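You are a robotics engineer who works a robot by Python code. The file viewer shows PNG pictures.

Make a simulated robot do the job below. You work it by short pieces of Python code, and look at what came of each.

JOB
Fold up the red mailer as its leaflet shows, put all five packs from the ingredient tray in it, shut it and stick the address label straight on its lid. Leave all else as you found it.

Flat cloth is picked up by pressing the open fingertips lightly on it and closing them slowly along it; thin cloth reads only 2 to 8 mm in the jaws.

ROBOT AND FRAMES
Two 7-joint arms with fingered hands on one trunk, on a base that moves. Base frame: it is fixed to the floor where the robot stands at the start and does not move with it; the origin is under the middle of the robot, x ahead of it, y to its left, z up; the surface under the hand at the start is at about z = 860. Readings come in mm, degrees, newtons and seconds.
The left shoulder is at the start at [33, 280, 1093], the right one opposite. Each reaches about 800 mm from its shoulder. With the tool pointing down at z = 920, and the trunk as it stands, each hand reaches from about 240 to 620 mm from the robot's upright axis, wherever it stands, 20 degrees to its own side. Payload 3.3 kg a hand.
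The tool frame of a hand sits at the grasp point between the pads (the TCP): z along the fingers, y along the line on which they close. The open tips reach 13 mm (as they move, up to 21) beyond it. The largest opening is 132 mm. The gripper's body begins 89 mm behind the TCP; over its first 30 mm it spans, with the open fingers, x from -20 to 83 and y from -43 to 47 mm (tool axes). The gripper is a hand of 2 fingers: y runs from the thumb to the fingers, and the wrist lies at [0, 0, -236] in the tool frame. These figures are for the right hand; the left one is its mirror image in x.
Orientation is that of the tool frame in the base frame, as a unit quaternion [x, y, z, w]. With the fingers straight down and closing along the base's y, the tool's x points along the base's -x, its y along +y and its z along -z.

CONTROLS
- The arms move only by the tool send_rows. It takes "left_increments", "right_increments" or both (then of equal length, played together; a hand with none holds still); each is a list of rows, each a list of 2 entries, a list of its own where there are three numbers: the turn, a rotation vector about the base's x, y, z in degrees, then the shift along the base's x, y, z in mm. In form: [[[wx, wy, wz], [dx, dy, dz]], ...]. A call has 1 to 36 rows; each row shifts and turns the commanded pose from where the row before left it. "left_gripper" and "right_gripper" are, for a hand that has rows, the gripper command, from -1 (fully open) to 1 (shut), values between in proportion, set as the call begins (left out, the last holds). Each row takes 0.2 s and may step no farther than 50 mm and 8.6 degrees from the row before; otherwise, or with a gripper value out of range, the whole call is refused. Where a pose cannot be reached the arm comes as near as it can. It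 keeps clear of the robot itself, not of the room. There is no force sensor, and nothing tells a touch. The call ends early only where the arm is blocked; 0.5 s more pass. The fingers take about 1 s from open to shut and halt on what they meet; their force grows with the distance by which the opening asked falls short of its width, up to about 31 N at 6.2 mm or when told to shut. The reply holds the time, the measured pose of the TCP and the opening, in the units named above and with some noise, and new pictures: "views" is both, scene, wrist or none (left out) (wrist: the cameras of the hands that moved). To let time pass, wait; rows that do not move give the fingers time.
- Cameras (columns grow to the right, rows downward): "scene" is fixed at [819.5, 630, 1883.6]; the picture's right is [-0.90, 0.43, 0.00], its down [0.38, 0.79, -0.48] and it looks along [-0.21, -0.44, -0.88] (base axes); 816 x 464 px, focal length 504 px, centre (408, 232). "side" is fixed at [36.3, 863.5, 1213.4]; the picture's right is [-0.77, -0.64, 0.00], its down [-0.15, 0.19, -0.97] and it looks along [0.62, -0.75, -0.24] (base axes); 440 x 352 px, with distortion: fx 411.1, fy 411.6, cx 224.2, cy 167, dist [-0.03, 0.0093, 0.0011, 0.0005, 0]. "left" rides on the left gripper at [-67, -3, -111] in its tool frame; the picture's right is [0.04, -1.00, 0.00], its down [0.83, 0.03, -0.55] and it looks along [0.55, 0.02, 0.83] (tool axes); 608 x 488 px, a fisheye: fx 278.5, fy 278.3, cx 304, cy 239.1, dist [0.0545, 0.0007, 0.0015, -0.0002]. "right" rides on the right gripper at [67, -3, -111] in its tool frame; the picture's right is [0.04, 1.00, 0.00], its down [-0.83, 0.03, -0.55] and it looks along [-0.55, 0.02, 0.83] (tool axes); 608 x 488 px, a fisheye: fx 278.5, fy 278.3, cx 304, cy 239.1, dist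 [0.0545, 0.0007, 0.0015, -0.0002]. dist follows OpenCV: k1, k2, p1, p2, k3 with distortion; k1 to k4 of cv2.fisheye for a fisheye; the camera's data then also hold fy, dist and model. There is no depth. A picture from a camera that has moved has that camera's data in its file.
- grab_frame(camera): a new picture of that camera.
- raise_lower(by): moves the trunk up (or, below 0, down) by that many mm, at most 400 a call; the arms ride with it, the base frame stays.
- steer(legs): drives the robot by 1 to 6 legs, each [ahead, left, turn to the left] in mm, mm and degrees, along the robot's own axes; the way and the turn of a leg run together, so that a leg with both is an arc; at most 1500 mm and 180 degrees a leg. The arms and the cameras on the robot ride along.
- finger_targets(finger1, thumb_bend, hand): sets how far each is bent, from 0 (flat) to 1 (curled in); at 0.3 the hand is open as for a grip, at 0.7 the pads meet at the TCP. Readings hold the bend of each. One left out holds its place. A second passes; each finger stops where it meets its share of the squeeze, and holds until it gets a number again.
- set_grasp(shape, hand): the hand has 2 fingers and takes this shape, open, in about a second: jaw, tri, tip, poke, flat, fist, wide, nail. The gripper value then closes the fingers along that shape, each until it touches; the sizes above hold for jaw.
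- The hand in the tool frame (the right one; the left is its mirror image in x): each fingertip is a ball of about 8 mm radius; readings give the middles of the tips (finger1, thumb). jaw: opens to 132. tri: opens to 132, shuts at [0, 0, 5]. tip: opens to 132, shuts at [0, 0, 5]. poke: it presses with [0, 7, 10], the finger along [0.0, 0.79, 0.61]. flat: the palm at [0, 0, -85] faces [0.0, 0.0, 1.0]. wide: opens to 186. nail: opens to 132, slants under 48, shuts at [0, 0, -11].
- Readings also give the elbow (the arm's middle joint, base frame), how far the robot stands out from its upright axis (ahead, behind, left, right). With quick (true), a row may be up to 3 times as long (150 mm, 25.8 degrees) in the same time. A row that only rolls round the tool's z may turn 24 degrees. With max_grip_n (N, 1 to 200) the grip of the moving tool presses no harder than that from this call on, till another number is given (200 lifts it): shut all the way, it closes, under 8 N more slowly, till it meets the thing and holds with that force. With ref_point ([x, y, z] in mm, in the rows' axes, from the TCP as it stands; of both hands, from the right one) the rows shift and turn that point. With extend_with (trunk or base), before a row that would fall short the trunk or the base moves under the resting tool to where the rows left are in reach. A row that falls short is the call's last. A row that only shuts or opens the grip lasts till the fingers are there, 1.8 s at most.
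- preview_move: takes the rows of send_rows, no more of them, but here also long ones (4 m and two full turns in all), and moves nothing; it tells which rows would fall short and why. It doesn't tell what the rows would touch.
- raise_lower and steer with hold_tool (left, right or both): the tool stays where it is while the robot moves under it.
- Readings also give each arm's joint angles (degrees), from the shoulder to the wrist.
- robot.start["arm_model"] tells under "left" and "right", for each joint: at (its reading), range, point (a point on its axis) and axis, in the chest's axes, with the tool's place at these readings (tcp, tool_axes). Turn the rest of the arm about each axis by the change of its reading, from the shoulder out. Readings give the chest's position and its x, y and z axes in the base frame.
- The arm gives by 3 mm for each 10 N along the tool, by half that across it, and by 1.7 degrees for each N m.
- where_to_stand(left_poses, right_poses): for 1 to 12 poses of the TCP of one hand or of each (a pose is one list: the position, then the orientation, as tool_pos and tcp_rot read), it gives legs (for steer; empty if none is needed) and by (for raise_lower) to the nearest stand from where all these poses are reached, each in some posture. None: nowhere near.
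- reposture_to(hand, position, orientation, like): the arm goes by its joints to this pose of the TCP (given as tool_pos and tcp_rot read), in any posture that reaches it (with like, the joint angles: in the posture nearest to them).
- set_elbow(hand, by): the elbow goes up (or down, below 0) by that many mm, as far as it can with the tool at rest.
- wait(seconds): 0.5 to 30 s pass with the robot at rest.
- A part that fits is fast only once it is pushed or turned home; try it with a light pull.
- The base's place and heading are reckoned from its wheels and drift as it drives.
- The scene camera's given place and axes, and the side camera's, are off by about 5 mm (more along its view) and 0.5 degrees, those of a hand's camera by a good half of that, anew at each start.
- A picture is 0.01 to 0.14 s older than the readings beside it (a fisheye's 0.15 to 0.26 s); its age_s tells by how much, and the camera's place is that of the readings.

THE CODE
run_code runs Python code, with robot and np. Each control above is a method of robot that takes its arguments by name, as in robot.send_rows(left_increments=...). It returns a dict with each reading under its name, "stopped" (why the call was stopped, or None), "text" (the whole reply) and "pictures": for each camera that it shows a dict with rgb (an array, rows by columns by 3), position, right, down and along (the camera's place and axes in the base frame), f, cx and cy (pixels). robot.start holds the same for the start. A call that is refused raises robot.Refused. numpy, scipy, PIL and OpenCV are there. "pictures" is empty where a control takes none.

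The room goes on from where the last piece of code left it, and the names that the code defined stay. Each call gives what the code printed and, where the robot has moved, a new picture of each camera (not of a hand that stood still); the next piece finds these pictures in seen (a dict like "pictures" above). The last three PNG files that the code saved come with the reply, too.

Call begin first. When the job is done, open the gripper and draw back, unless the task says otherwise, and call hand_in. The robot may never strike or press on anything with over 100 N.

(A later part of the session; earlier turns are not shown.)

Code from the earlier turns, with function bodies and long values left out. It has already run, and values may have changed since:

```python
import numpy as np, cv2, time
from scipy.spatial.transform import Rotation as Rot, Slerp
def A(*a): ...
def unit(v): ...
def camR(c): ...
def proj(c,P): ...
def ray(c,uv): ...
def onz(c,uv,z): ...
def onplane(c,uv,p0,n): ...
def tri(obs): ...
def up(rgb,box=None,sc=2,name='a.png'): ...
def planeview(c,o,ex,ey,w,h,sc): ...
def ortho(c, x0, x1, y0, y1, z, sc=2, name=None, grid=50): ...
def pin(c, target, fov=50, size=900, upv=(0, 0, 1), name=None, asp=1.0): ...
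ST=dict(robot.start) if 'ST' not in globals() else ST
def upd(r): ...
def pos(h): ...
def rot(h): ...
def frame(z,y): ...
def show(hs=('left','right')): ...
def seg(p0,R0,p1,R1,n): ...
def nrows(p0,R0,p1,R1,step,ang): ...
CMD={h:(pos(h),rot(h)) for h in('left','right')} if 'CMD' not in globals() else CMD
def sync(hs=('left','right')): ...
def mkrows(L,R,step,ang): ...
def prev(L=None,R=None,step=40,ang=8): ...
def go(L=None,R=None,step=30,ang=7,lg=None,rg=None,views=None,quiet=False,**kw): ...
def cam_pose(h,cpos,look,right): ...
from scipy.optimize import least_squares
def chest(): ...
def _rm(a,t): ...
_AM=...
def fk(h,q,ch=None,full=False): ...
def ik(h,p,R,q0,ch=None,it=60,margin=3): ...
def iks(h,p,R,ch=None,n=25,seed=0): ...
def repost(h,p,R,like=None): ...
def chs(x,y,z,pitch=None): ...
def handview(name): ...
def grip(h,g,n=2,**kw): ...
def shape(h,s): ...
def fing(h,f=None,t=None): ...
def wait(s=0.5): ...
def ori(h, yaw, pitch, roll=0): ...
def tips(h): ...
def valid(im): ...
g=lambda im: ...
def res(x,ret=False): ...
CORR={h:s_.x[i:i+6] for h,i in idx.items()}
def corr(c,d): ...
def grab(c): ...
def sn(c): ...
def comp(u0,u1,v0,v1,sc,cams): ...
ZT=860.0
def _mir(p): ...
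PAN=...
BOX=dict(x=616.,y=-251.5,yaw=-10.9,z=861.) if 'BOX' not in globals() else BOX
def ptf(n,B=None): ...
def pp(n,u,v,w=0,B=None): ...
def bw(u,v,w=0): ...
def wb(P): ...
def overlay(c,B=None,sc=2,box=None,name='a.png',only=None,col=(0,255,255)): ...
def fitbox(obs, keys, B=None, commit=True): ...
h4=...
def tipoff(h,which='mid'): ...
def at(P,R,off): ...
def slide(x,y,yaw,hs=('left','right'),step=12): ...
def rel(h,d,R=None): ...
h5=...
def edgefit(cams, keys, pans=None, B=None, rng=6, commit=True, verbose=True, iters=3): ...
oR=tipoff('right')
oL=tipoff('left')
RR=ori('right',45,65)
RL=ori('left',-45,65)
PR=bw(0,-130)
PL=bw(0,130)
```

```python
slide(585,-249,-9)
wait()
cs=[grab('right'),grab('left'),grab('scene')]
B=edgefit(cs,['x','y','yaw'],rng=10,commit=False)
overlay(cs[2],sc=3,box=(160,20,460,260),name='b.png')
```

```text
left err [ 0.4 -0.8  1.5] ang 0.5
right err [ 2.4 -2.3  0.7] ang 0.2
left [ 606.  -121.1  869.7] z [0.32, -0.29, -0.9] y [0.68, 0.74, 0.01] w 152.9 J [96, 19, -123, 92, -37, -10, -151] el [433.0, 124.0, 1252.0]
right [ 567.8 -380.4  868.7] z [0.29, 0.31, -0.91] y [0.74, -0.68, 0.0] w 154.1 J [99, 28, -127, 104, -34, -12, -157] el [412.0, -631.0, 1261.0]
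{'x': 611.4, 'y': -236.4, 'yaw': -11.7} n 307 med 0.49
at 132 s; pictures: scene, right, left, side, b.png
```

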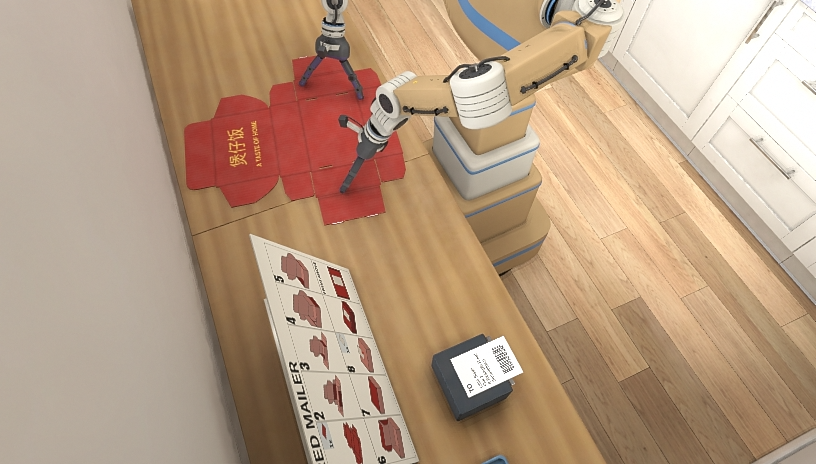

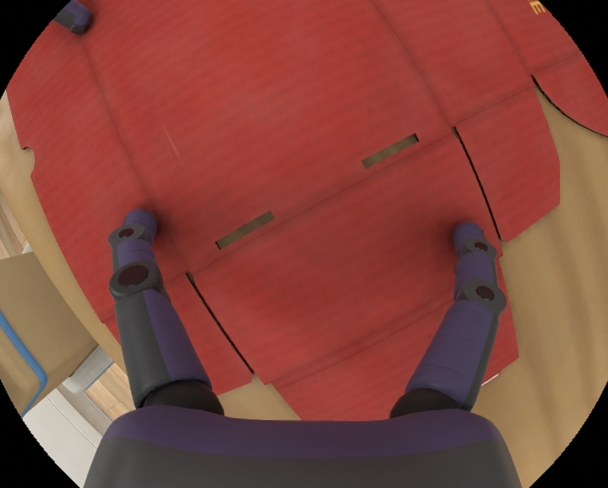

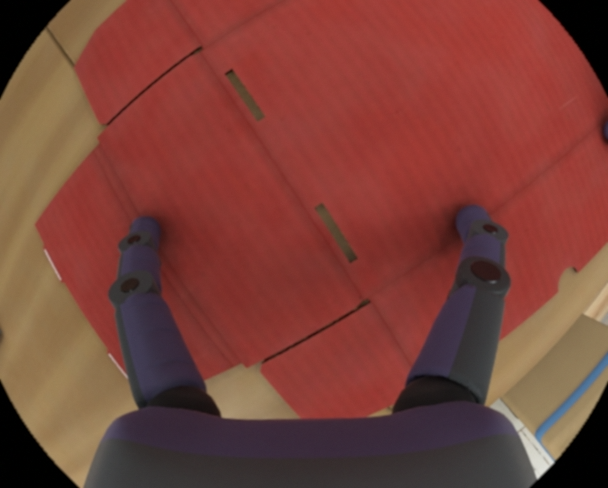

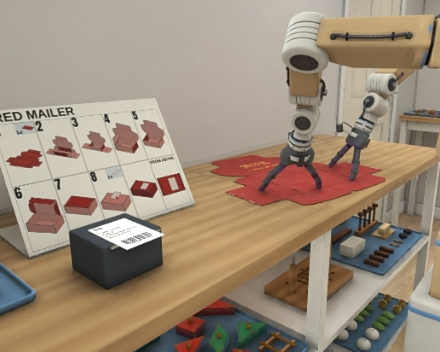

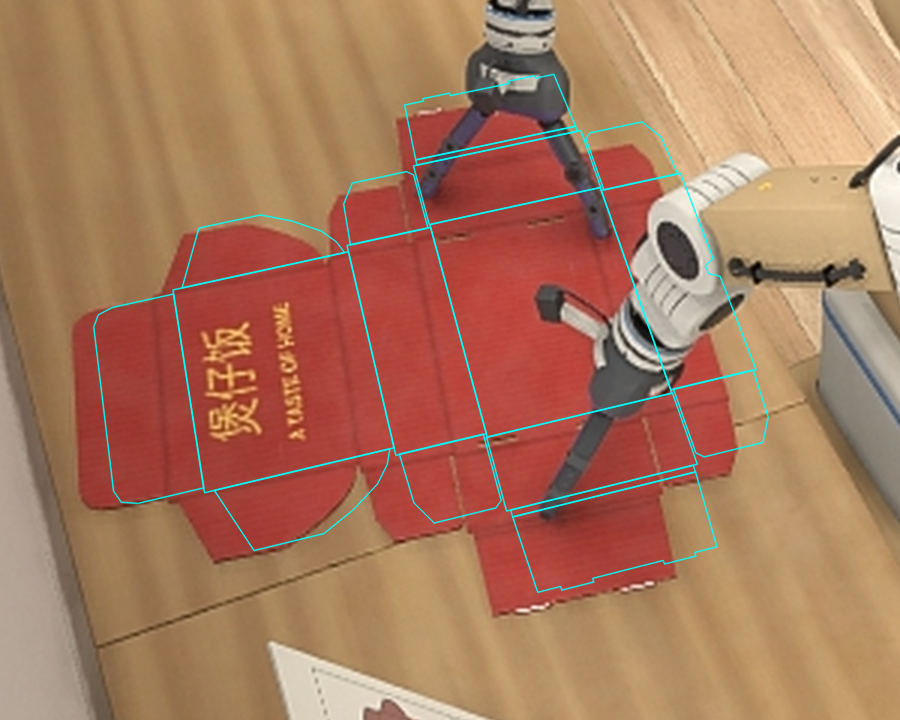

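```python
go(L=rel('left',[0,0,80]),R=rel('right',[0,0,80]),quiet=True); wait()
BOX.update(x=610,y=-245,yaw=-11.3)
cs=[grab('right'),grab('left'),grab('scene')]
edgefit(cs,['x','y','yaw'],rng=10,iters=5)
overlay(cs[0],sc=1.6); overlay(cs[2],sc=3,box=(160,20,460,260),name='b.png')
```

```text
{'x': 609.3, 'y': -250.6, 'yaw': -11.6} n 440 med 0.99
at 133 s; pictures: scene, right, left, side, a.png, b.png
```

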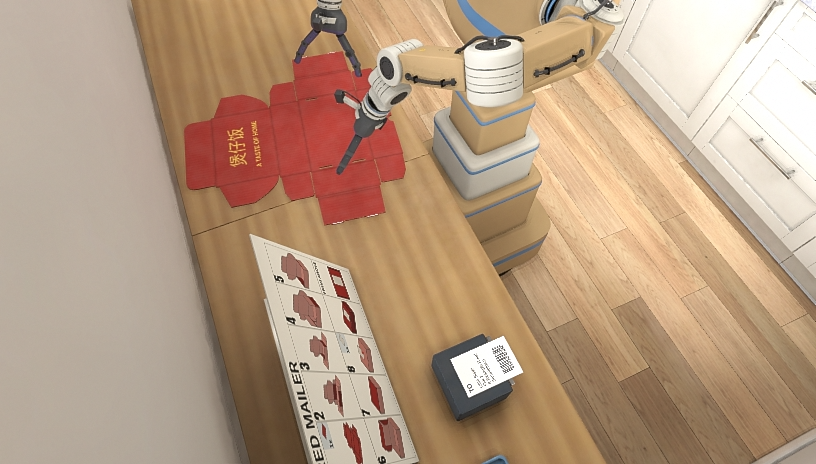

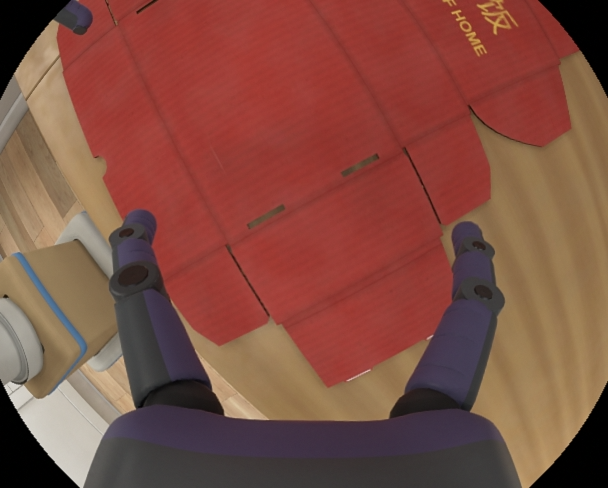

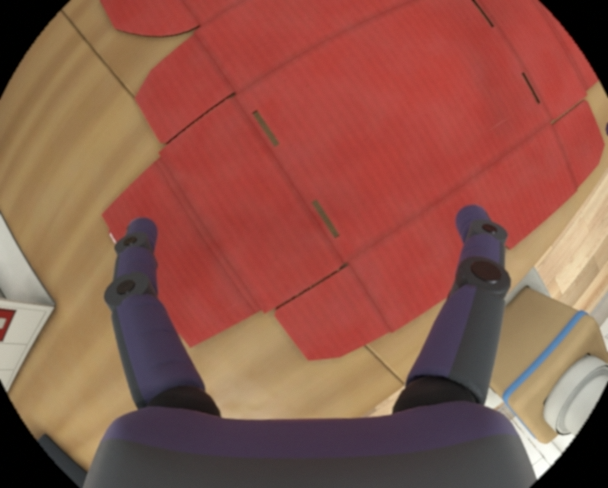

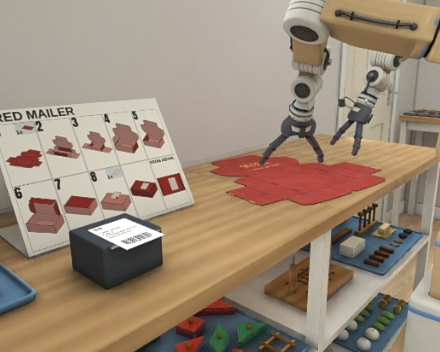

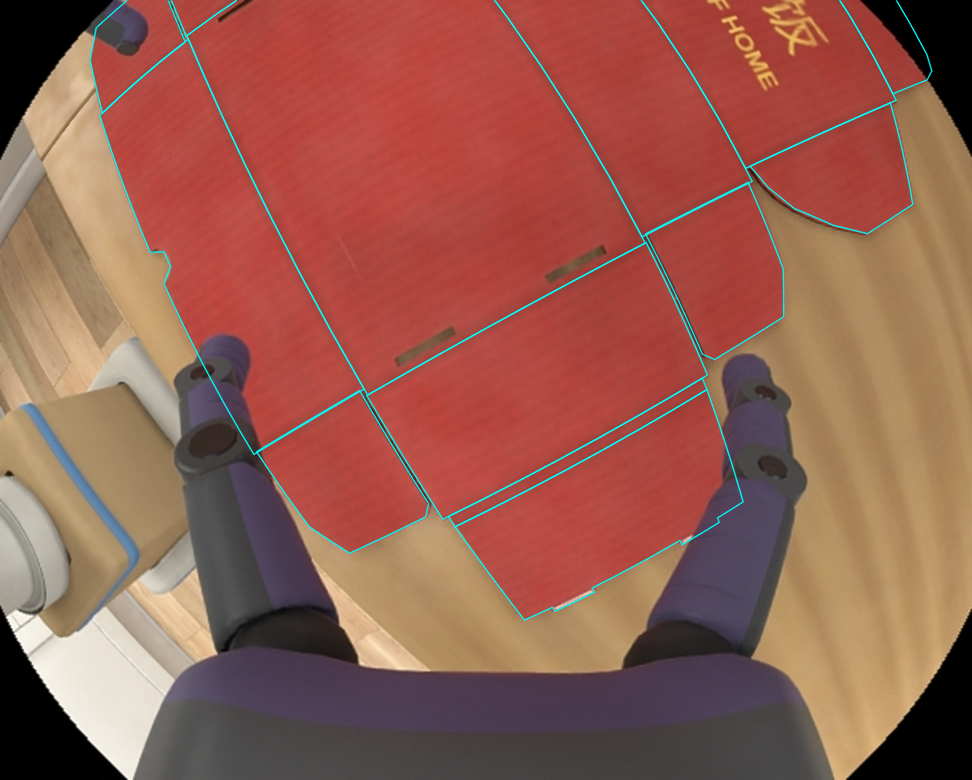

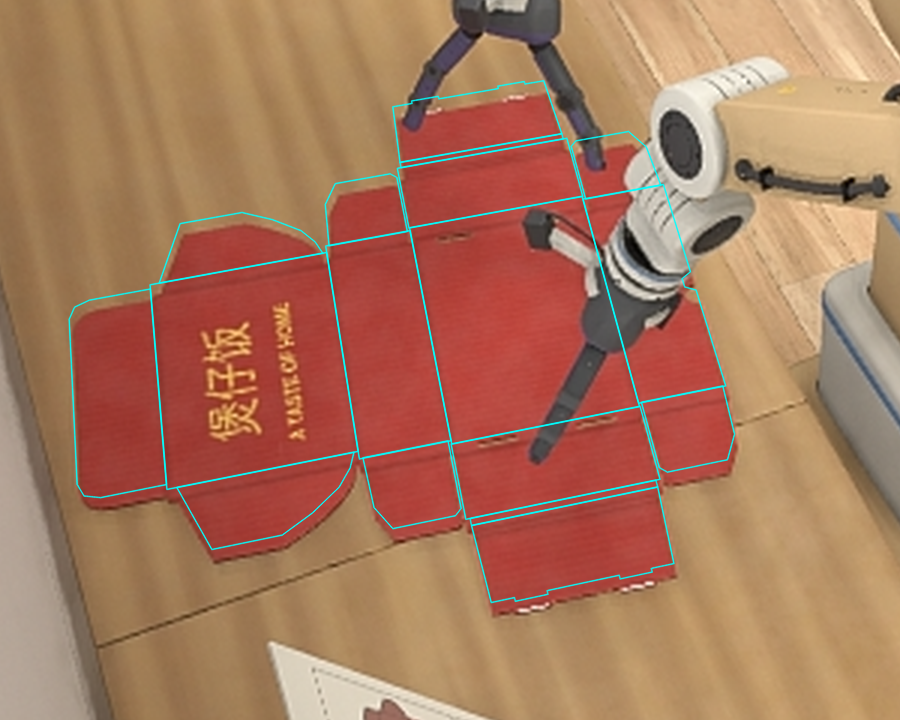

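```python
edgefit(cs[:2],['x','y','yaw'],rng=6)
h5+=r'''
def camfit(name,c,pans=None,keys=('x','y','yaw')):
    B=edgefit([c],list(keys),pans=pans,rng=8,iters=5,commit=False)
    Q=Rot.from_euler('z',BOX['yaw']-B['yaw'],degrees=True); p=Q.apply(c['position']-A(B['x'],B['y'],0))+A(BOX['x'],BOX['y'],0); R2=camR(c)@Q.as_matrix().T
    c0=robot.start['pictures'][name]; R0=camR(c0)
    CORR[name]=np.r_[R0@(p-c0['position']),np.degrees(Rot.from_matrix(R2@R0.T).as_rotvec())]; print(name,CORR[name])
'''
open('h5.py','w').write(h5); exec(h5)
camfit('scene',grab('scene')); camfit('side',grab('side'),pans=['F','FL','BL','IL','OL','WL'],keys=('x','y'))
a=overlay(grab('scene'),sc=3,box=(160,20,460,260),name='a.png'); overlay(grab('side'),sc=5,box=(190,130,410,230),name='b.png')
shape('left','jaw'); shape('right','jaw')
for h,s in(('left',1),('right',-1)):
    for yaw,pit in((45,65),(60,70),(30,60)):
        R=ori(h,-s*yaw,pit); off=A(0,0,5)
        print(h,yaw,pit,[[(int(m)) for m,q,e in iks(h,*at(P,R,off),n=8)[:1]] for P in (bw(90,s*240,8),bw(-30,s*240,8))])
```

```text
{'x': 609.3, 'y': -251.2, 'yaw': -11.6} n 231 med 0.51
{'x': 611.5, 'y': -236.1, 'yaw': -11.8} n 221 med 0.49
scene [ -0.3 -12.3   2.9   0.1  -0.    0.2]
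{'x': 619.1, 'y': -261.5} n 95 med 0.04
side [  0.9   3.4 -13.8   0.   -0.   -0. ]
left 45 65 [[19], [9]]
left 60 70 [[], [13]]
left 30 60 [[23], [7]]
right 45 65 [[13], [5]]
right 60 70 [[10], [3]]
right 30 60 [[8], [9]]
at 135 s; pictures: scene, right, left, side, a.png, b.png
```

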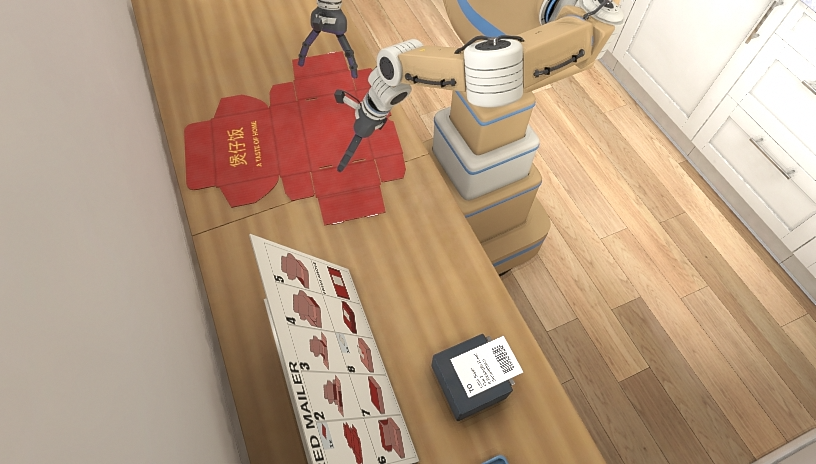

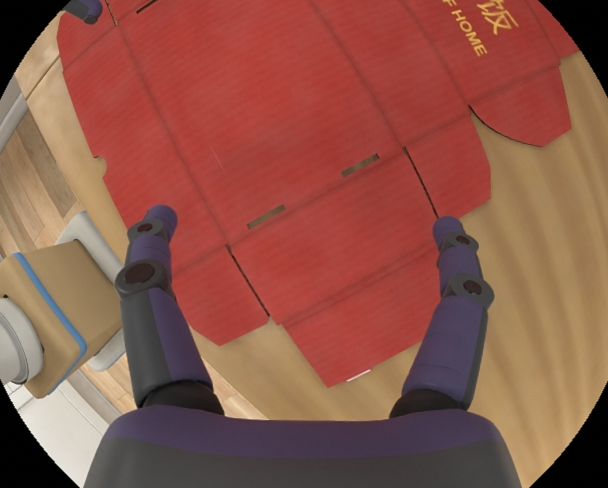

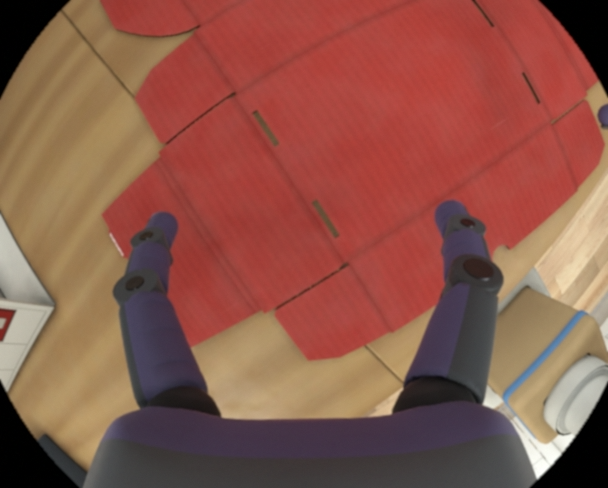

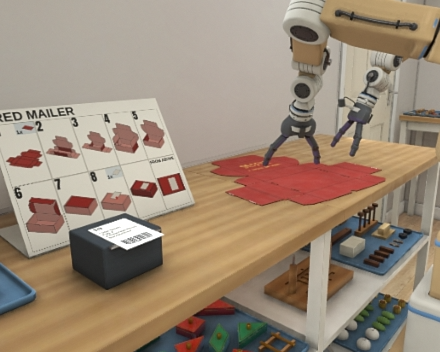

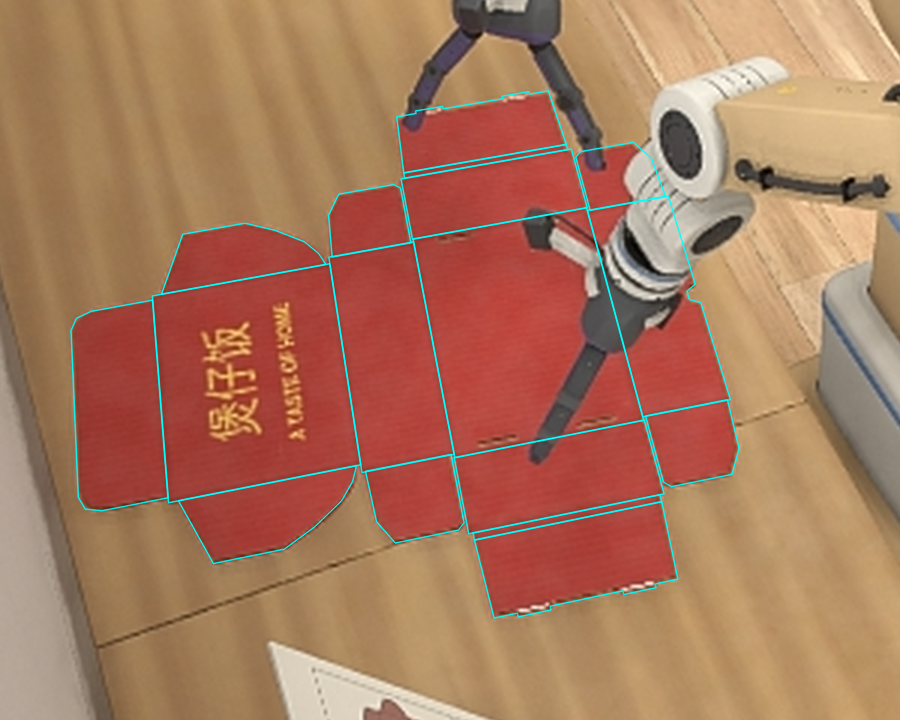

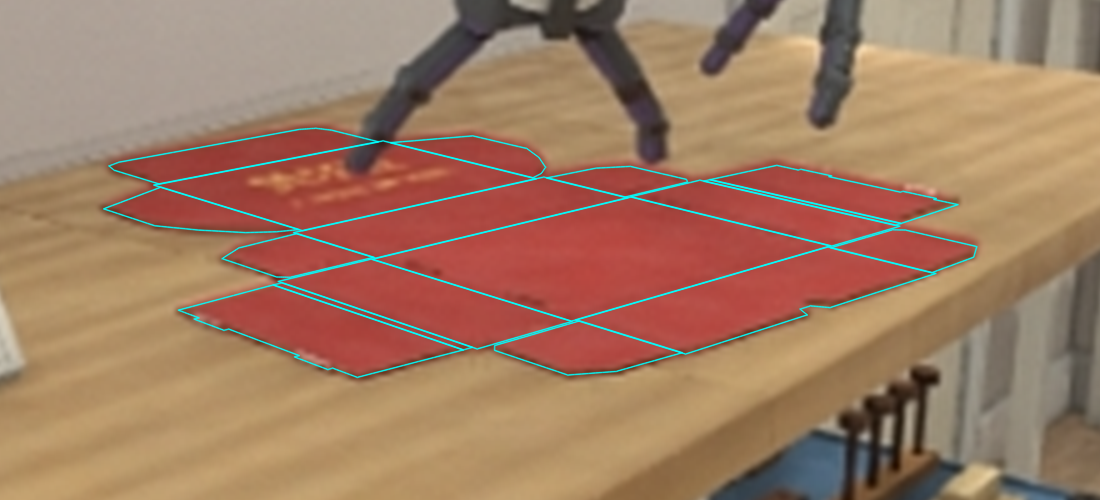

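```python
grip('left',1,max_grip_n=8); grip('right',1,max_grip_n=8)
print(ST['left_fingertips'],ST['right_fingertips'])
RR=ori('right',35,62); RL=ori('left',-35,62); O5=A(0,0,5)
PR=bw(100,-240); PL=bw(100,240); PR[2]=PL[2]=890
print(prev(L=at(PL,RL,O5),R=at(PR,RR,O5)))
go(L=at(PL+A(0,0,40),RL,O5),R=at(PR+A(0,0,40),RR,O5),quiet=True)
go(L=at(PL,RL,O5),R=at(PR,RR,O5))
for z in (876,874,872,871,870,869):
    PR[2]=PL[2]=z; go(L=at(PL,RL,O5),R=at(PR,RR,O5),quiet=True)
    print(z,tips('left')[:,2],tips('right')[:,2],pos('left')-CMD['left'][0],pos('right')-CMD['right'][0])
```

```text
[[0.2, 5.1, 4.0], [0.0, -8.2, 5.1]] [[-0.2, 3.9, 5.3], [-0.6, -37.4, 4.4]]
every row is in reach
left fingertips at the last pose, as now bent (base frame): [[757.0, -33.0, 890.0], [750.0, -43.0, 890.0]]
right fingertips at the last pose, as now bent (base frame): [[662.0, -510.0, 890.0], [639.0, -476.0, 891.0]]
left err [0.1 0.3 0.4] ang 0.2
right err [-0.1 -0.4 -0.8] ang 0.3
left [753.7 -34.6 894.8] z [0.39, -0.27, -0.88] y [0.57, 0.82, 0.0] w 0.0 J [92, 13, -128, 47, -32, 20, -163] el [436.0, 94.0, 1234.0]
right [ 657.  -508.2  893.6] z [0.39, 0.27, -0.88] y [0.58, -0.82, 0.0] w 0.2 J [101, 40, -129, 87, -30, 2, -166] el [386.0, -682.0, 1270.0]
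876 [877.3 876.4] [876.6 876.3] [ 0.5 -1.6  0.5] [0.1 0.1 1. ]
874 [876.  875.1] [873.7 873.5] [-1.1 -1.1  1.2] [ 0.1 -0.3  0.1]
872 [873.5 872.6] [871.5 871.3] [-0.6  0.9  0.7] [ 2.1 -1.  -0.1]
871 [872.3 871.4] [872.  871.7] [-0.6  0.1  0.5] [1.7 0.2 1.4]
870 [872.2 871.3] [869.7 869.4] [-0.5  0.6  1.4] [1.4 0.1 0.1]
869 [872.  872.4] [869.7 870.3] [-0.8  0.7  2.2] [1.6 0.3 0.7]
at 154 s; pictures: scene, right, left, side
```

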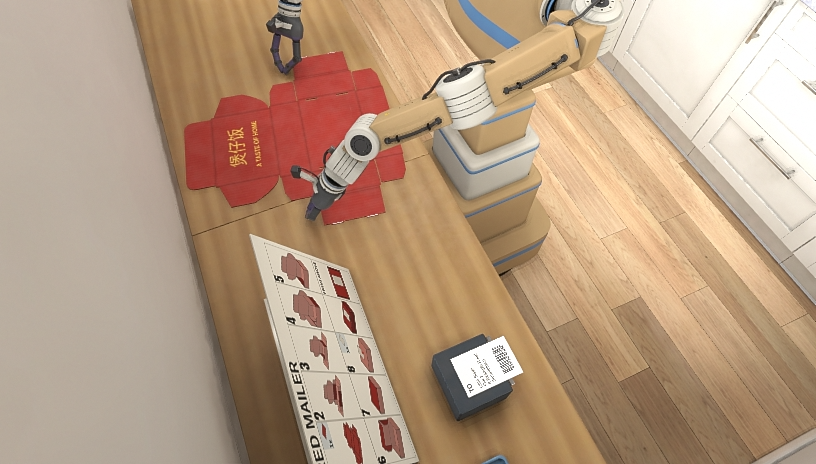

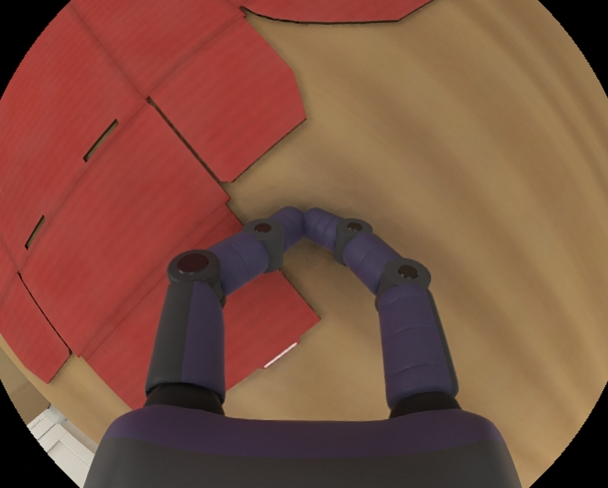

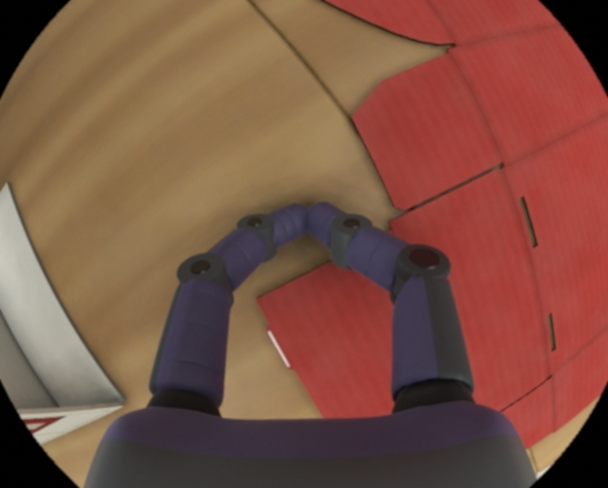

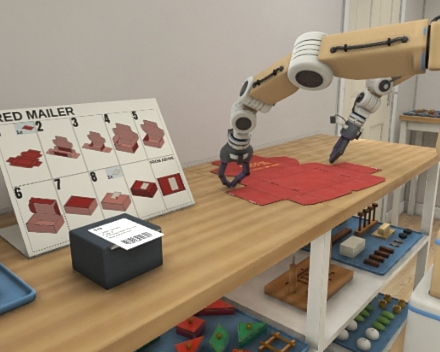

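```python
def tp(u,v,z): P=bw(u,v); P[2]=z; return P
go(L=at(tp(79,240,869.5),RL,O5),R=at(tp(79,-240,868.5),RR,O5),step=8,quiet=True)
slide(570,-247,-5)
wait(); cs=[grab('right'),grab('left'),grab('scene')]
overlay(cs[2],sc=3,box=(160,20,460,260),name='b.png'); B=edgefit(cs,['x','y','yaw'],rng=10,iters=5,commit=False)
```

```text
left err [-1.3 -0.   1.6] ang 0.3
right err [ 0.5 -1.1  1.4] ang 0.6
left [666.3 -13.7 875.5] z [0.42, -0.22, -0.88] y [0.48, 0.88, 0.0] w 0.0 J [95, 30, -125, 85, -33, -7, -153] el [410.0, 174.0, 1251.0]
right [ 626.5 -495.6  874.3] z [0.35, 0.32, -0.88] y [0.67, -0.74, -0.0] w 0.2 J [99, 42, -130, 92, -27, 1, -171] el [380.0, -691.0, 1259.0]
{'x': 565.3, 'y': -249.5, 'yaw': -5.4} n 311 med 0.53
at 158 s; pictures: scene, right, left, side, b.png
```

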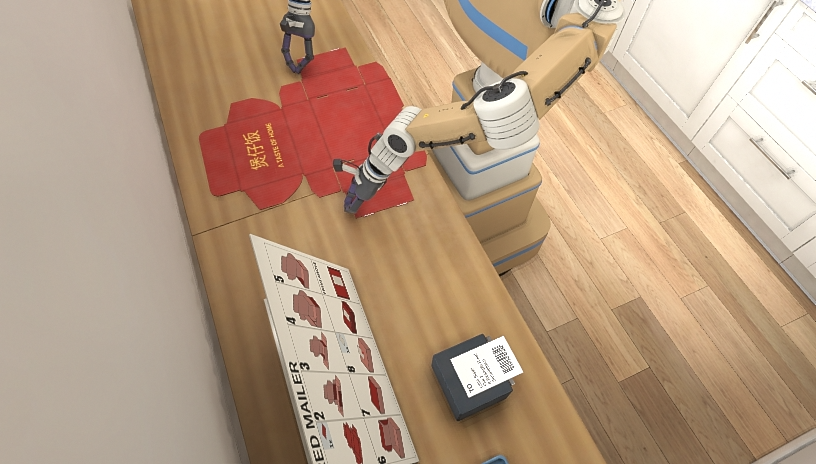

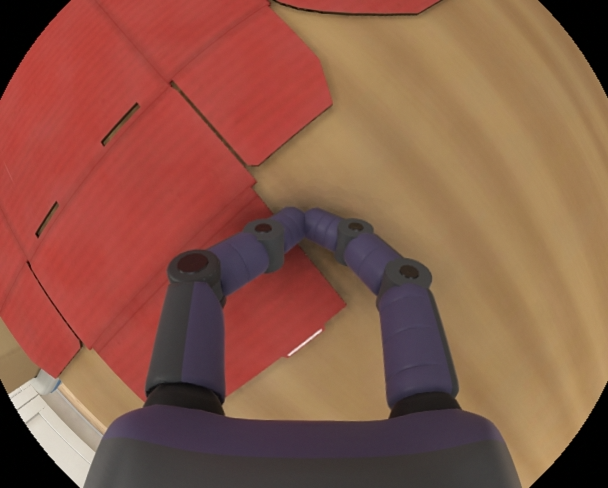

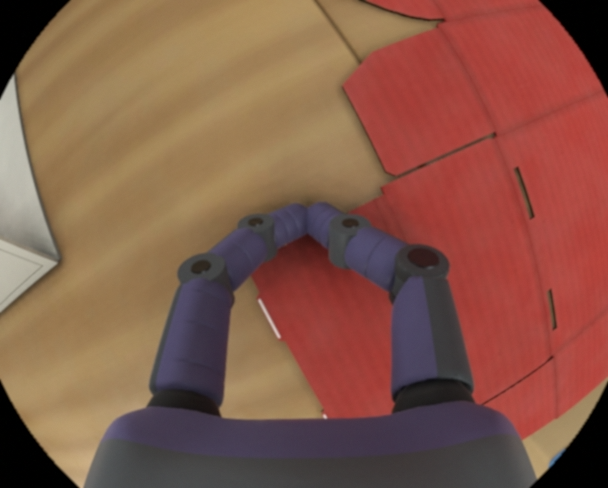

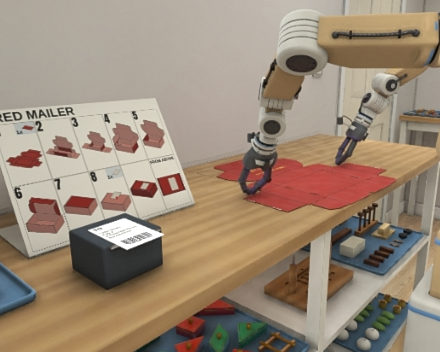

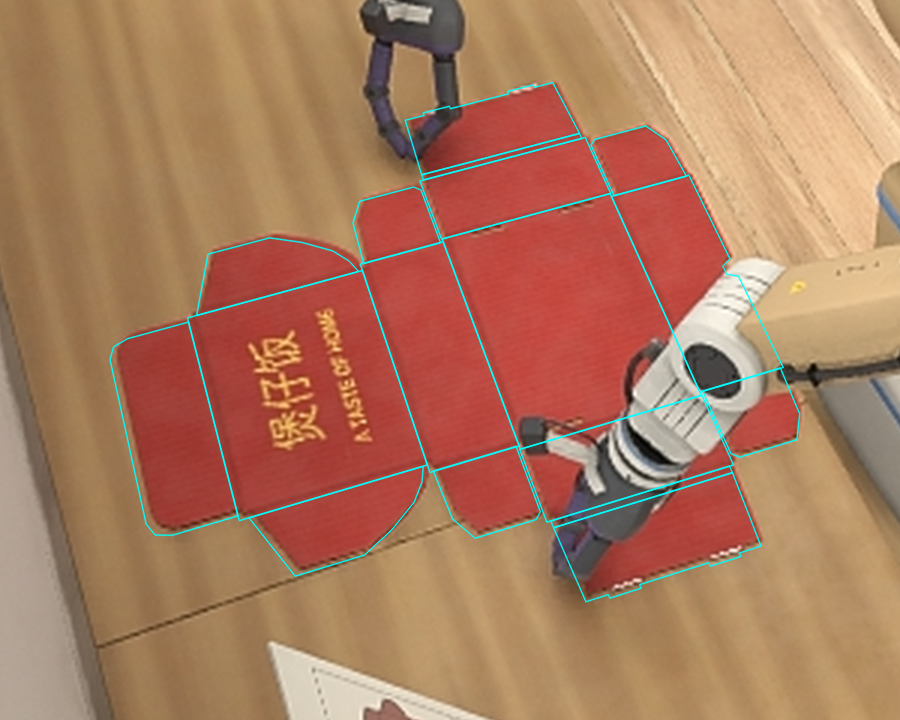

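```python
BOX.update(B)
slide(500,-243,-2.2)
go(L=rel('left',[8,0,3]),R=rel('right',[8,0,3]),quiet=True)
go(L=rel('left',[0,-60,110]),R=rel('right',[0,60,110]),quiet=True)
wait(); cs=[grab('right'),grab('left'),grab('scene')]
edgefit(cs[:2],['x','y','yaw'],rng=10,iters=5); overlay(cs[2],sc=3,box=(200,20,500,260),name='b.png'); ortho(cs[0],300,700,-600,0,860,1.8,'a.png');
```

```text
left err [-2.3 -0.1  0.8] ang 0.2
right err [ 1.3 -1.   1.1] ang 0.5
left [586.6  -1.9 874.7] z [0.43, -0.2, -0.88] y [0.43, 0.9, 0.0] w 0.0 J [96, 39, -126, 107, -35, -22, -146] el [390.0, 218.0, 1260.0]
right [ 575.6 -485.3  874. ] z [0.33, 0.33, -0.88] y [0.71, -0.7, 0.0] w 0.2 J [99, 47, -132, 104, -26, -7, -173] el [364.0, -709.0, 1265.0]
{'x': 499.5, 'y': -246.5, 'yaw': -1.9} n 278 med 0.47
at 163 s; pictures: scene, right, left, side, b.png, a.png
```

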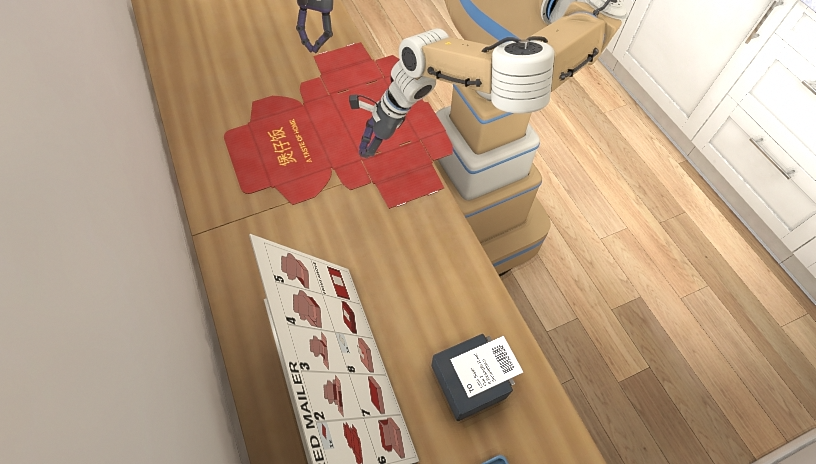

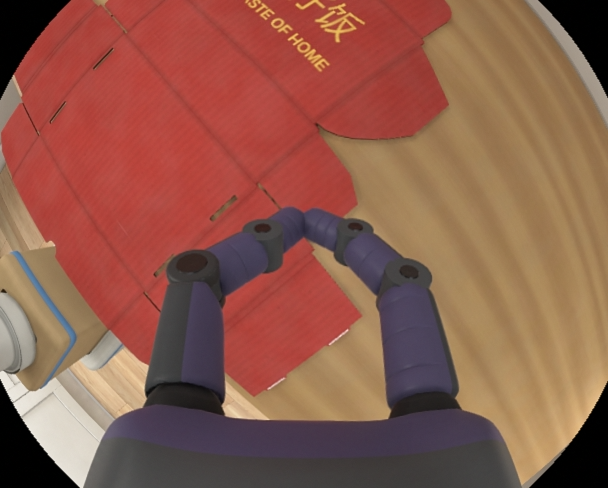

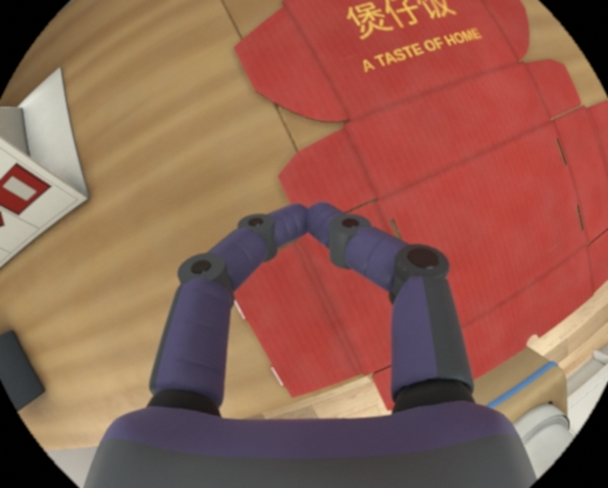

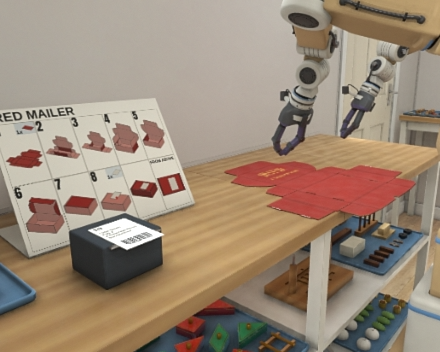

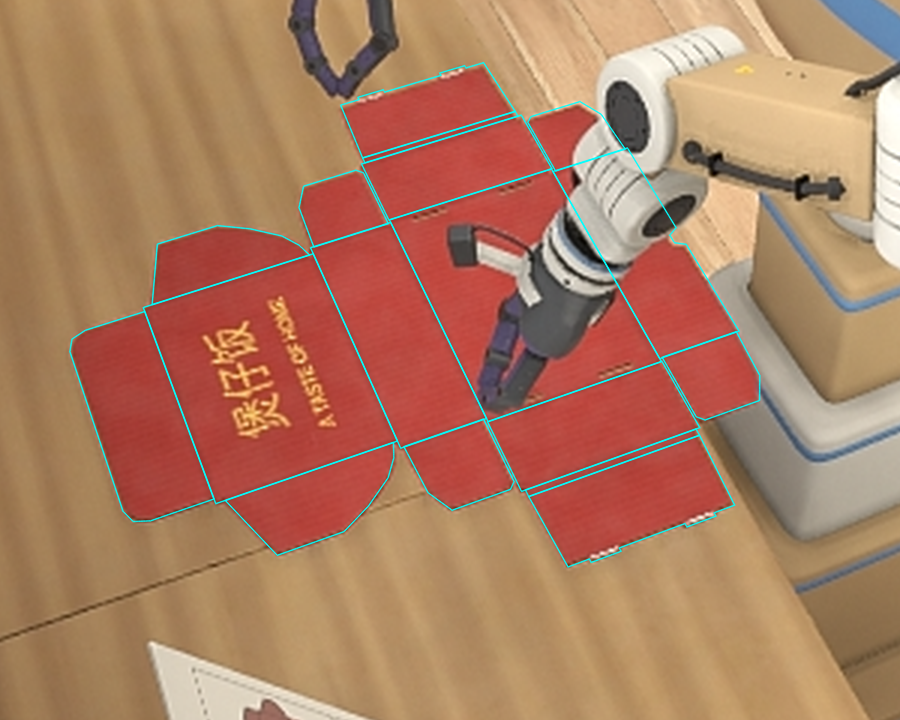

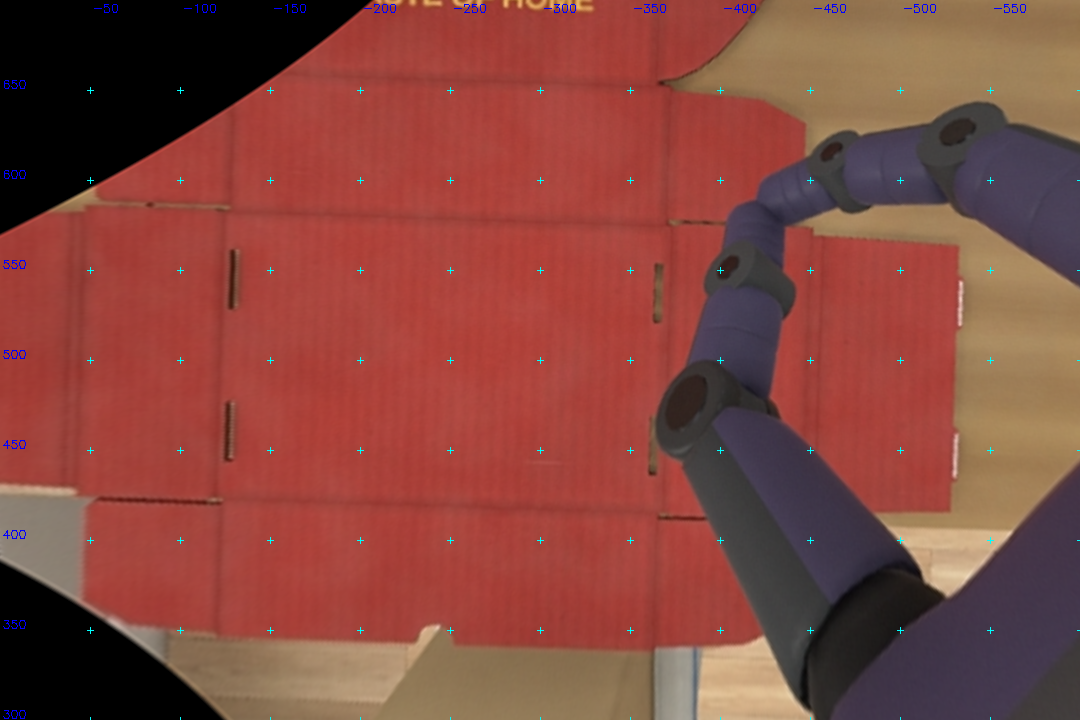

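```python
h6=r'''
from matplotlib.path import Path as _Path
'''
try:
    exec(h6); print('mpl ok')
except Exception as e: print(e)
h6=r'''
SH={ # (y,z) of J2,J3,tip for finger and thumb
'open':([(63,-47),(74,-14),(74,5)],[(-57,-48),(-71,-15),(-75,5)]),
'half':([(56,-43.5),(48,-9),(31.5,4.5)],[(-54,-45),(-38,-13.5),(-31.5,5)]),
'shut':([(39,-38),(25,-7),(6,4.5)],[(-39,-39),(-17,-12),(-7,4.5)]),
'nail':([(66,-49),(50,-17.6),(28,-11)],[(-59,-49),(-49,-15),(-29,-10.5)]),
'nailshut':([(52,-41),(30,-12),(6,-11)],[(-48,-42),(-26,-15),(-7,-11.5)]),
'poke':([(60,-44),(36,-19),(9,-29)],[(-23,-39),(-7,-6.5),(7,10)]),
'flat':([(39,-37),(39,-3),(32,16)],[(-6,-44),(13.5,-14),(22.6,2.3)]),
'wide':([(68,-52),(90,-27),(104,-13)],[(-62,-53),(-88,-28),(-100,-12)]),
'b20':([(66,-49),(80,-18),(84,1)],[(-60,-49),(-76,-18),(-85,-1)])}
def jawsh(w):
    ks=[0,46.5,132]; S=np.array([SH['shut'],SH['half'],SH['open']],float)
    i=0 if w<46.5 else 1; t=(w-ks[i])/(ks[i+1]-ks[i]); return S[i]*(1-t)+S[i+1]*t
def hmodel(h,sh):
    S=SH[sh] if isinstance(sh,str) else sh; s=1 if h=='right' else -1; P=[];Rr=[];T=[]
    for nm,b,ch in(('f',(32,-87),S[0]),('t',(-29,-87),S[1])):
        pts=[A(0,*b)]+[A(0,*p) for p in ch]
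        for i in range(3):
            n=(6,5,4)[i]
            for t in np.arange(1,n+1)/n:
                P.append(pts[i]*(1-t)+pts[i+1]*t); Rr.append(10.5 if (t==1 and i<2) else (10,9,8)[i]); T.append(nm+('tip' if (i==2 and t==1) else str(i+1)))
    for y in(-24,0,26):
        for z in(-108,-122): P.append(A(0,y,z)); Rr.append(22); T.append('palm')
    for z in(-150,-175,-200,-236): P.append(A(0,0,z)); Rr.append(38 if z>-210 else 48); T.append('wrist')
    for p,r in(((67,-3,-115),19),((50,-3,-130),12)): P.append(A(s*p[0],p[1],p[2])); Rr.append(r); T.append('cam')
    return np.array(P),np.array(Rr,float),np.array(T)
def polydist(q,ol):
    ol=np.array(ol,float); a=ol; b=np.roll(ol,-1,0); d=b-a; w=q[:,None,:2]-a[None]
    t=np.clip((w*d).sum(2)/(d*d).sum(1),0,1); dd=np.linalg.norm(w-t[...,None]*d,axis=2).min(1)
    x,y=q[:,0:1],q[:,1:2]; ins=(((a[:,1]>y)!=(b[:,1]>y))&(x<d[:,0]*(y-a[:,1])/(d[:,1]+1e-12)+a[:,0])).sum(1)%2==1
    return np.hypot(np.where(ins,0,dd),q[:,2])
def edge_x(y): return EDGE[0]+(y+250)*EDGE[1]
EDGE=[415.,0.036] if 'EDGE' not in globals() else EDGE
def clear(h,sh,p,R,B=None,skip=(),pans=None,table=True):
    P,Rr,T=hmodel(h,sh); W=R.apply(P)+p; out={}
    for n in (pans if pans is not None else PAN):
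        Rm,t=ptf(n,B); d=polydist((W-t)@Rm,PAN[n][3])-Rr-0.8
        for (pn,tg) in skip:
            if pn==n or pn=='*': d[np.array([x.startswith(tg) for x in T])]=999
        i=d.argmin(); out[n]=(round(float(d[i]),1),str(T[i]))
    if table:
        dx=np.maximum(edge_x(W[:,1])-W[:,0],0); dz=W[:,2]-ZT; d=np.where(dx>0,np.hypot(dx,np.maximum(dz,0)),dz)-Rr
        for (pn,tg) in skip:
            if pn in('table','*'): d[np.array([x.startswith(tg) for x in T])]=999
        i=d.argmin(); out['table']=(round(float(d[i]),1),str(T[i]))
    return out
def worst(o,k=3): return sorted([(v[0],n,v[1]) for n,v in o.items()])[:k]
def hh(shL,L,shR,R):
    a,ra,ta=hmodel('left',shL); b,rb,tb=hmodel('right',shR); a=L[1].apply(a)+L[0]; b=R[1].apply(b)+R[0]
    d=np.linalg.norm(a[:,None]-b[None],axis=2)-ra[:,None]-rb[None]; i,j=np.unravel_index(d.argmin(),d.shape); return round(float(d[i,j]),1),str(ta[i]),str(tb[j])
def withB(**k): b=dict(BOX); b.update(k); return b
def ikpath(h,path,ch=None,n=6,q0=None):
    # best worst-case joint margin along a path of poses
    rg=_AM[h][5]; best=(-99,None); mid=path[len(path)//2]
    seeds=[o[1] for o in iks(h,*mid,ch=ch,n=n)[:2]] if q0 is None else [np.array(q0,float)]
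    for s in seeds:
        for mg in (15,8,2):
            ok=True
            for part in (path[len(path)//2:],path[:len(path)//2][::-1]):
                q=s
                for p,R in part:
                    q,e,el=ik(h,p,R,q,ch,margin=mg,it=40)
                    if e>1: ok=False;break
                if not ok: break
            if ok:
                if mg>best[0]: best=(mg,np.round(ik(h,*path[0],s,ch,margin=mg)[0]).astype(int).tolist())
                break
    return best
'''
open('h6.py','w').write(h6); exec(h6)
TT=A(0,7,10)
t0=time.time()
for dxb in (0,-80):
  ch=chs(125+dxb,-231,1241)
  for yaw,pit,roll in [(30,60,-90),(45,60,-90),(45,50,-90),(60,50,-60),(70,55,-20),(80,50,0),(90,50,0),(90,60,0),(90,40,0)]:
    R=ori('right',yaw,pit,roll); path=[];cl=[]
    for a in (-5,30,60,90,125):
        b=withB(F=a); P=pp('F',-146,-50,-9,b); path.append(at(P,R,TT)); cl.append(worst(clear('right','poke',*path[-1],b,skip=[('F','ttip')]),1)[0])
    print(dxb,yaw,pit,roll,'thumbdir',np.round(R.apply([0,.79,.61]),2),min(cl),ikpath('right',path,ch))
print(time.time()-t0)
```

```text
No module named 'matplotlib'
0 30 60 -90 thumbdir [ 0.9  0.5 -0.1] (-5.4, 'F', 't3') (-99, None)
0 45 60 -90 thumbdir [ 0.7  0.7 -0.1] (-8.0, 'F', 't2') (-99, None)
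0 45 50 -90 thumbdir [0.7 0.7 0. ] (-5.4, 'F', 't2') (-99, None)
0 60 50 -60 thumbdir [ 0.8  0.6 -0. ] (-5.5, 'F', 't2') (-99, None)
0 70 55 -20 thumbdir [ 0.9  0.3 -0.3] (-7.0, 'F', 't3') (-99, None)
0 80 50 0 thumbdir [ 0.8  0.2 -0.5] (-7.2, 'F', 't3') (-99, None)
0 90 50 0 thumbdir [ 0.8  0.4 -0.5] (-7.5, 'F', 't3') (-99, None)
0 90 60 0 thumbdir [ 0.8  0.3 -0.5] (-7.5, 'F', 't3') (-99, None)
0 90 40 0 thumbdir [ 0.8  0.5 -0.4] (-8.6, 'F', 't3') (8, [80, 41, -138, 125, 4, -11, 142])
-80 30 60 -90 thumbdir [ 0.9  0.5 -0.1] (-5.4, 'F', 't3') (-99, None)
-80 45 60 -90 thumbdir [ 0.7  0.7 -0.1] (-8.0, 'F', 't2') (8, [99, 4, -139, 128, -28, -46, 147])
-80 45 50 -90 thumbdir [0.7 0.7 0. ] (-5.4, 'F', 't2') (2, [89, 16, -145, 130, 4, -60, 109])
-80 60 50 -60 thumbdir [ 0.8  0.6 -0. ] (-5.5, 'F', 't2') (8, [87, 28, -139, 127, 1, -41, 118])
-80 70 55 -20 thumbdir [ 0.9  0.3 -0.3] (-7.0, 'F', 't3') (-99, None)
-80 80 50 0 thumbdir [ 0.8  0.2 -0.5] (-7.2, 'F', 't3') (8, [63, 42, -95, 119, -36, -19, 156])
-80 90 50 0 thumbdir [ 0.8  0.4 -0.5] (-7.5, 'F', 't3') (-99, None)
-80 90 60 0 thumbdir [ 0.8  0.3 -0.5] (-7.5, 'F', 't3') (-99, None)
-80 90 40 0 thumbdir [ 0.8  0.5 -0.4] (-8.6, 'F', 't3') (15, [83, 38, -132, 111, -2, 3, 149])
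7.014666318893433
at 163 s; pictures: none, as the robot has not moved
```

```python
r=upd(robot.steer(legs=[[-80,0,0]])); sync(); print(r['stopped'],ST['robot x, y, heading'])
go(L=([540,-100,1000],ori('left',-55,55)),R=([480,-400,1000],ori('right',55,50)),lg=-0.2,rg=-1,max_grip_n=200,quiet=True)
wait(); cs=[grab('right'),grab('left')]
edgefit(cs,['x','y','yaw'],rng=10,iters=5); camfit('scene',grab('scene'))
print(ST['left_width'],ST['left_fingertips'])
RL=ori('left',-60,58); HL=at(tp(30,35,870),RL,O5)
print(worst(clear('left',jawsh(79),*HL,withB(F=125),skip=[('base','ftip'),('base','ttip'),('base','f3'),('base','t3'),('table','f'),('table','t')])))
R=ori('right',60,50,-60); path=[]
for a in (-5,30,60,90,125):
    b=withB(F=a); P=pp('F',-144,-40,-9,b); path.append(at(P,R,TT)); print(a,worst(clear('right','poke',*path[-1],b,skip=[('F','ttip')])),hh(jawsh(79),HL,'poke',path[-1]))
P0_=pp('F',-185,-50,-16)
print(prev(R=[at(P0_+A(0,0,80),R,TT),at(P0_,R,TT)]+path,L=[HL]))
```

```text
None [42.2, -231.1, 0.2]
{'x': 499.0, 'y': -244.7, 'yaw': -1.8} n 320 med 0.48
{'x': 500.2, 'y': -245.9, 'yaw': -1.9} n 239 med 0.47
scene [  2.9 -12.    2.7   0.    0.    0.3]
76.7 [[0.5, 47.6, 4.4], [0.3, -48.0, 4.0]]
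[(-2.6, 'F', 't1'), (4.5, 'B', 'ftip'), (11.2, 'base', 'f2')]
-5 [(-7.1, 'F', 't2'), (40.6, 'FR', 't1'), (41.7, 'table', 'f2')] (98.9, 't1', 'f1')
30 [(1.1, 'F', 't3'), (43.5, 'FR', 't1'), (53.4, 'table', 'ttip')] (101.2, 't1', 'f2')
60 [(3.0, 'F', 't3'), (47.8, 'FR', 't1'), (55.1, 'table', 'ttip')] (91.9, 't1', 'f2')
90 [(4.1, 'F', 't3'), (52.6, 'FR', 't1'), (55.8, 'base', 'ttip')] (72.3, 't1', 'ttip')
125 [(4.1, 'F', 't3'), (48.8, 'base', 'ttip'), (50.6, 'table', 'ttip')] (53.4, 't1', 'ttip')
right hand would fall short: row 2, 3, 4, 5, 6, 7, 8, 9, 10 (row 2: joint 3, 7 at its end (1 is at the shoulder); short by 24.0 mm and 8.0 degrees; another posture of the arm reaches the last pose; with extend_with the robot looks for a place from which the rows are in reach)
left fingertips at the last pose, as now bent (base frame): [[571.0, -186.0, 870.0], [487.0, -234.0, 871.0]]
right fingertips at the last pose, as now bent (base frame): [[495.0, -265.0, 959.0], [382.0, -313.0, 876.0]]
at 168 s; pictures: scene, right, left, side
```

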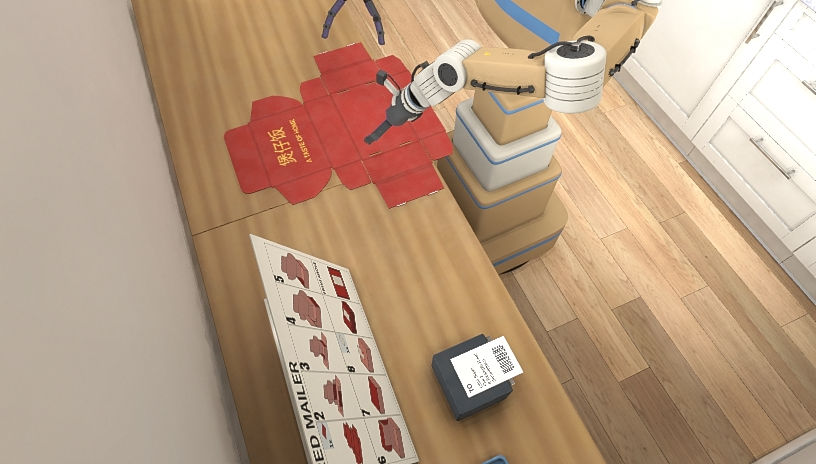

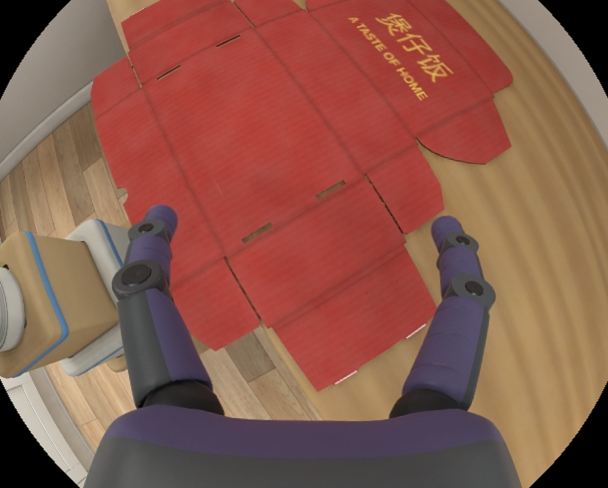

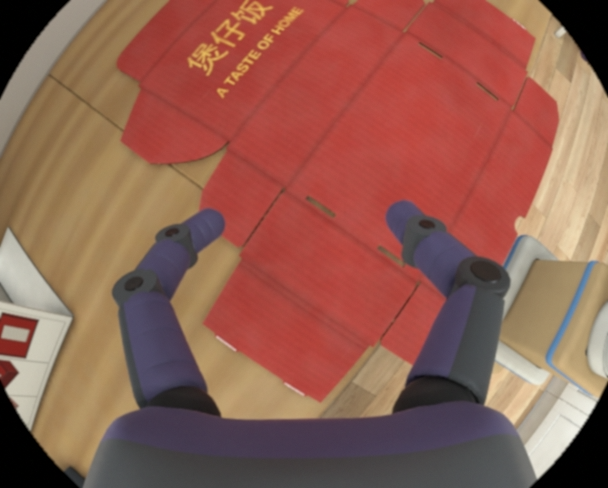

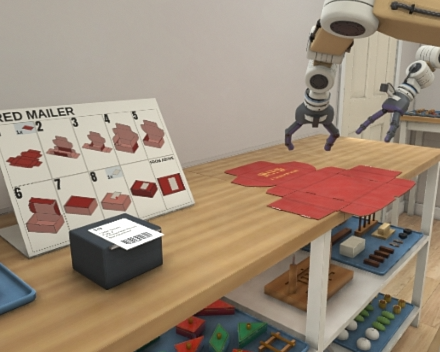

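```python
shape('right','poke'); wait(1); print(ST['right_fingertips'])
R=ori('right',60,50,-60); P0_=pp('F',-185,-50,-16)
go(R=([450,-450,1020],None),quiet=True)
repost('right',*at(P0_+A(60,-80,150),R,TT),like=[90,35,-135,127,0,-41,125])
print(prev(R=[at(P0_+A(0,0,80),R,TT),at(P0_,R,TT)]+path))
```

```text
[[0.2, 10.5, -32.3], [-0.6, 0.0, 5.1]]
right [ 365.2 -377.6  999. ] z [0.32, 0.55, -0.77] y [0.76, 0.33, 0.56] w 0.0 J [129, 46, -146, 145, -16, -19, 135] el [251.0, -710.0, 1352.0]
right hand would fall short: row 1, 2, 3, 4 (row 1: joint 3, 4 at its end (1 is at the shoulder); short by 21.0 mm and 0.0 degrees; another posture of the arm reaches the last pose; with extend_with the robot looks for a place from which the rows are in reach)
right fingertips at the last pose, as now bent (base frame): [[437.0, -306.0, 954.0], [441.0, -288.0, 918.0]]
at 176 s; pictures: scene, right, side
```

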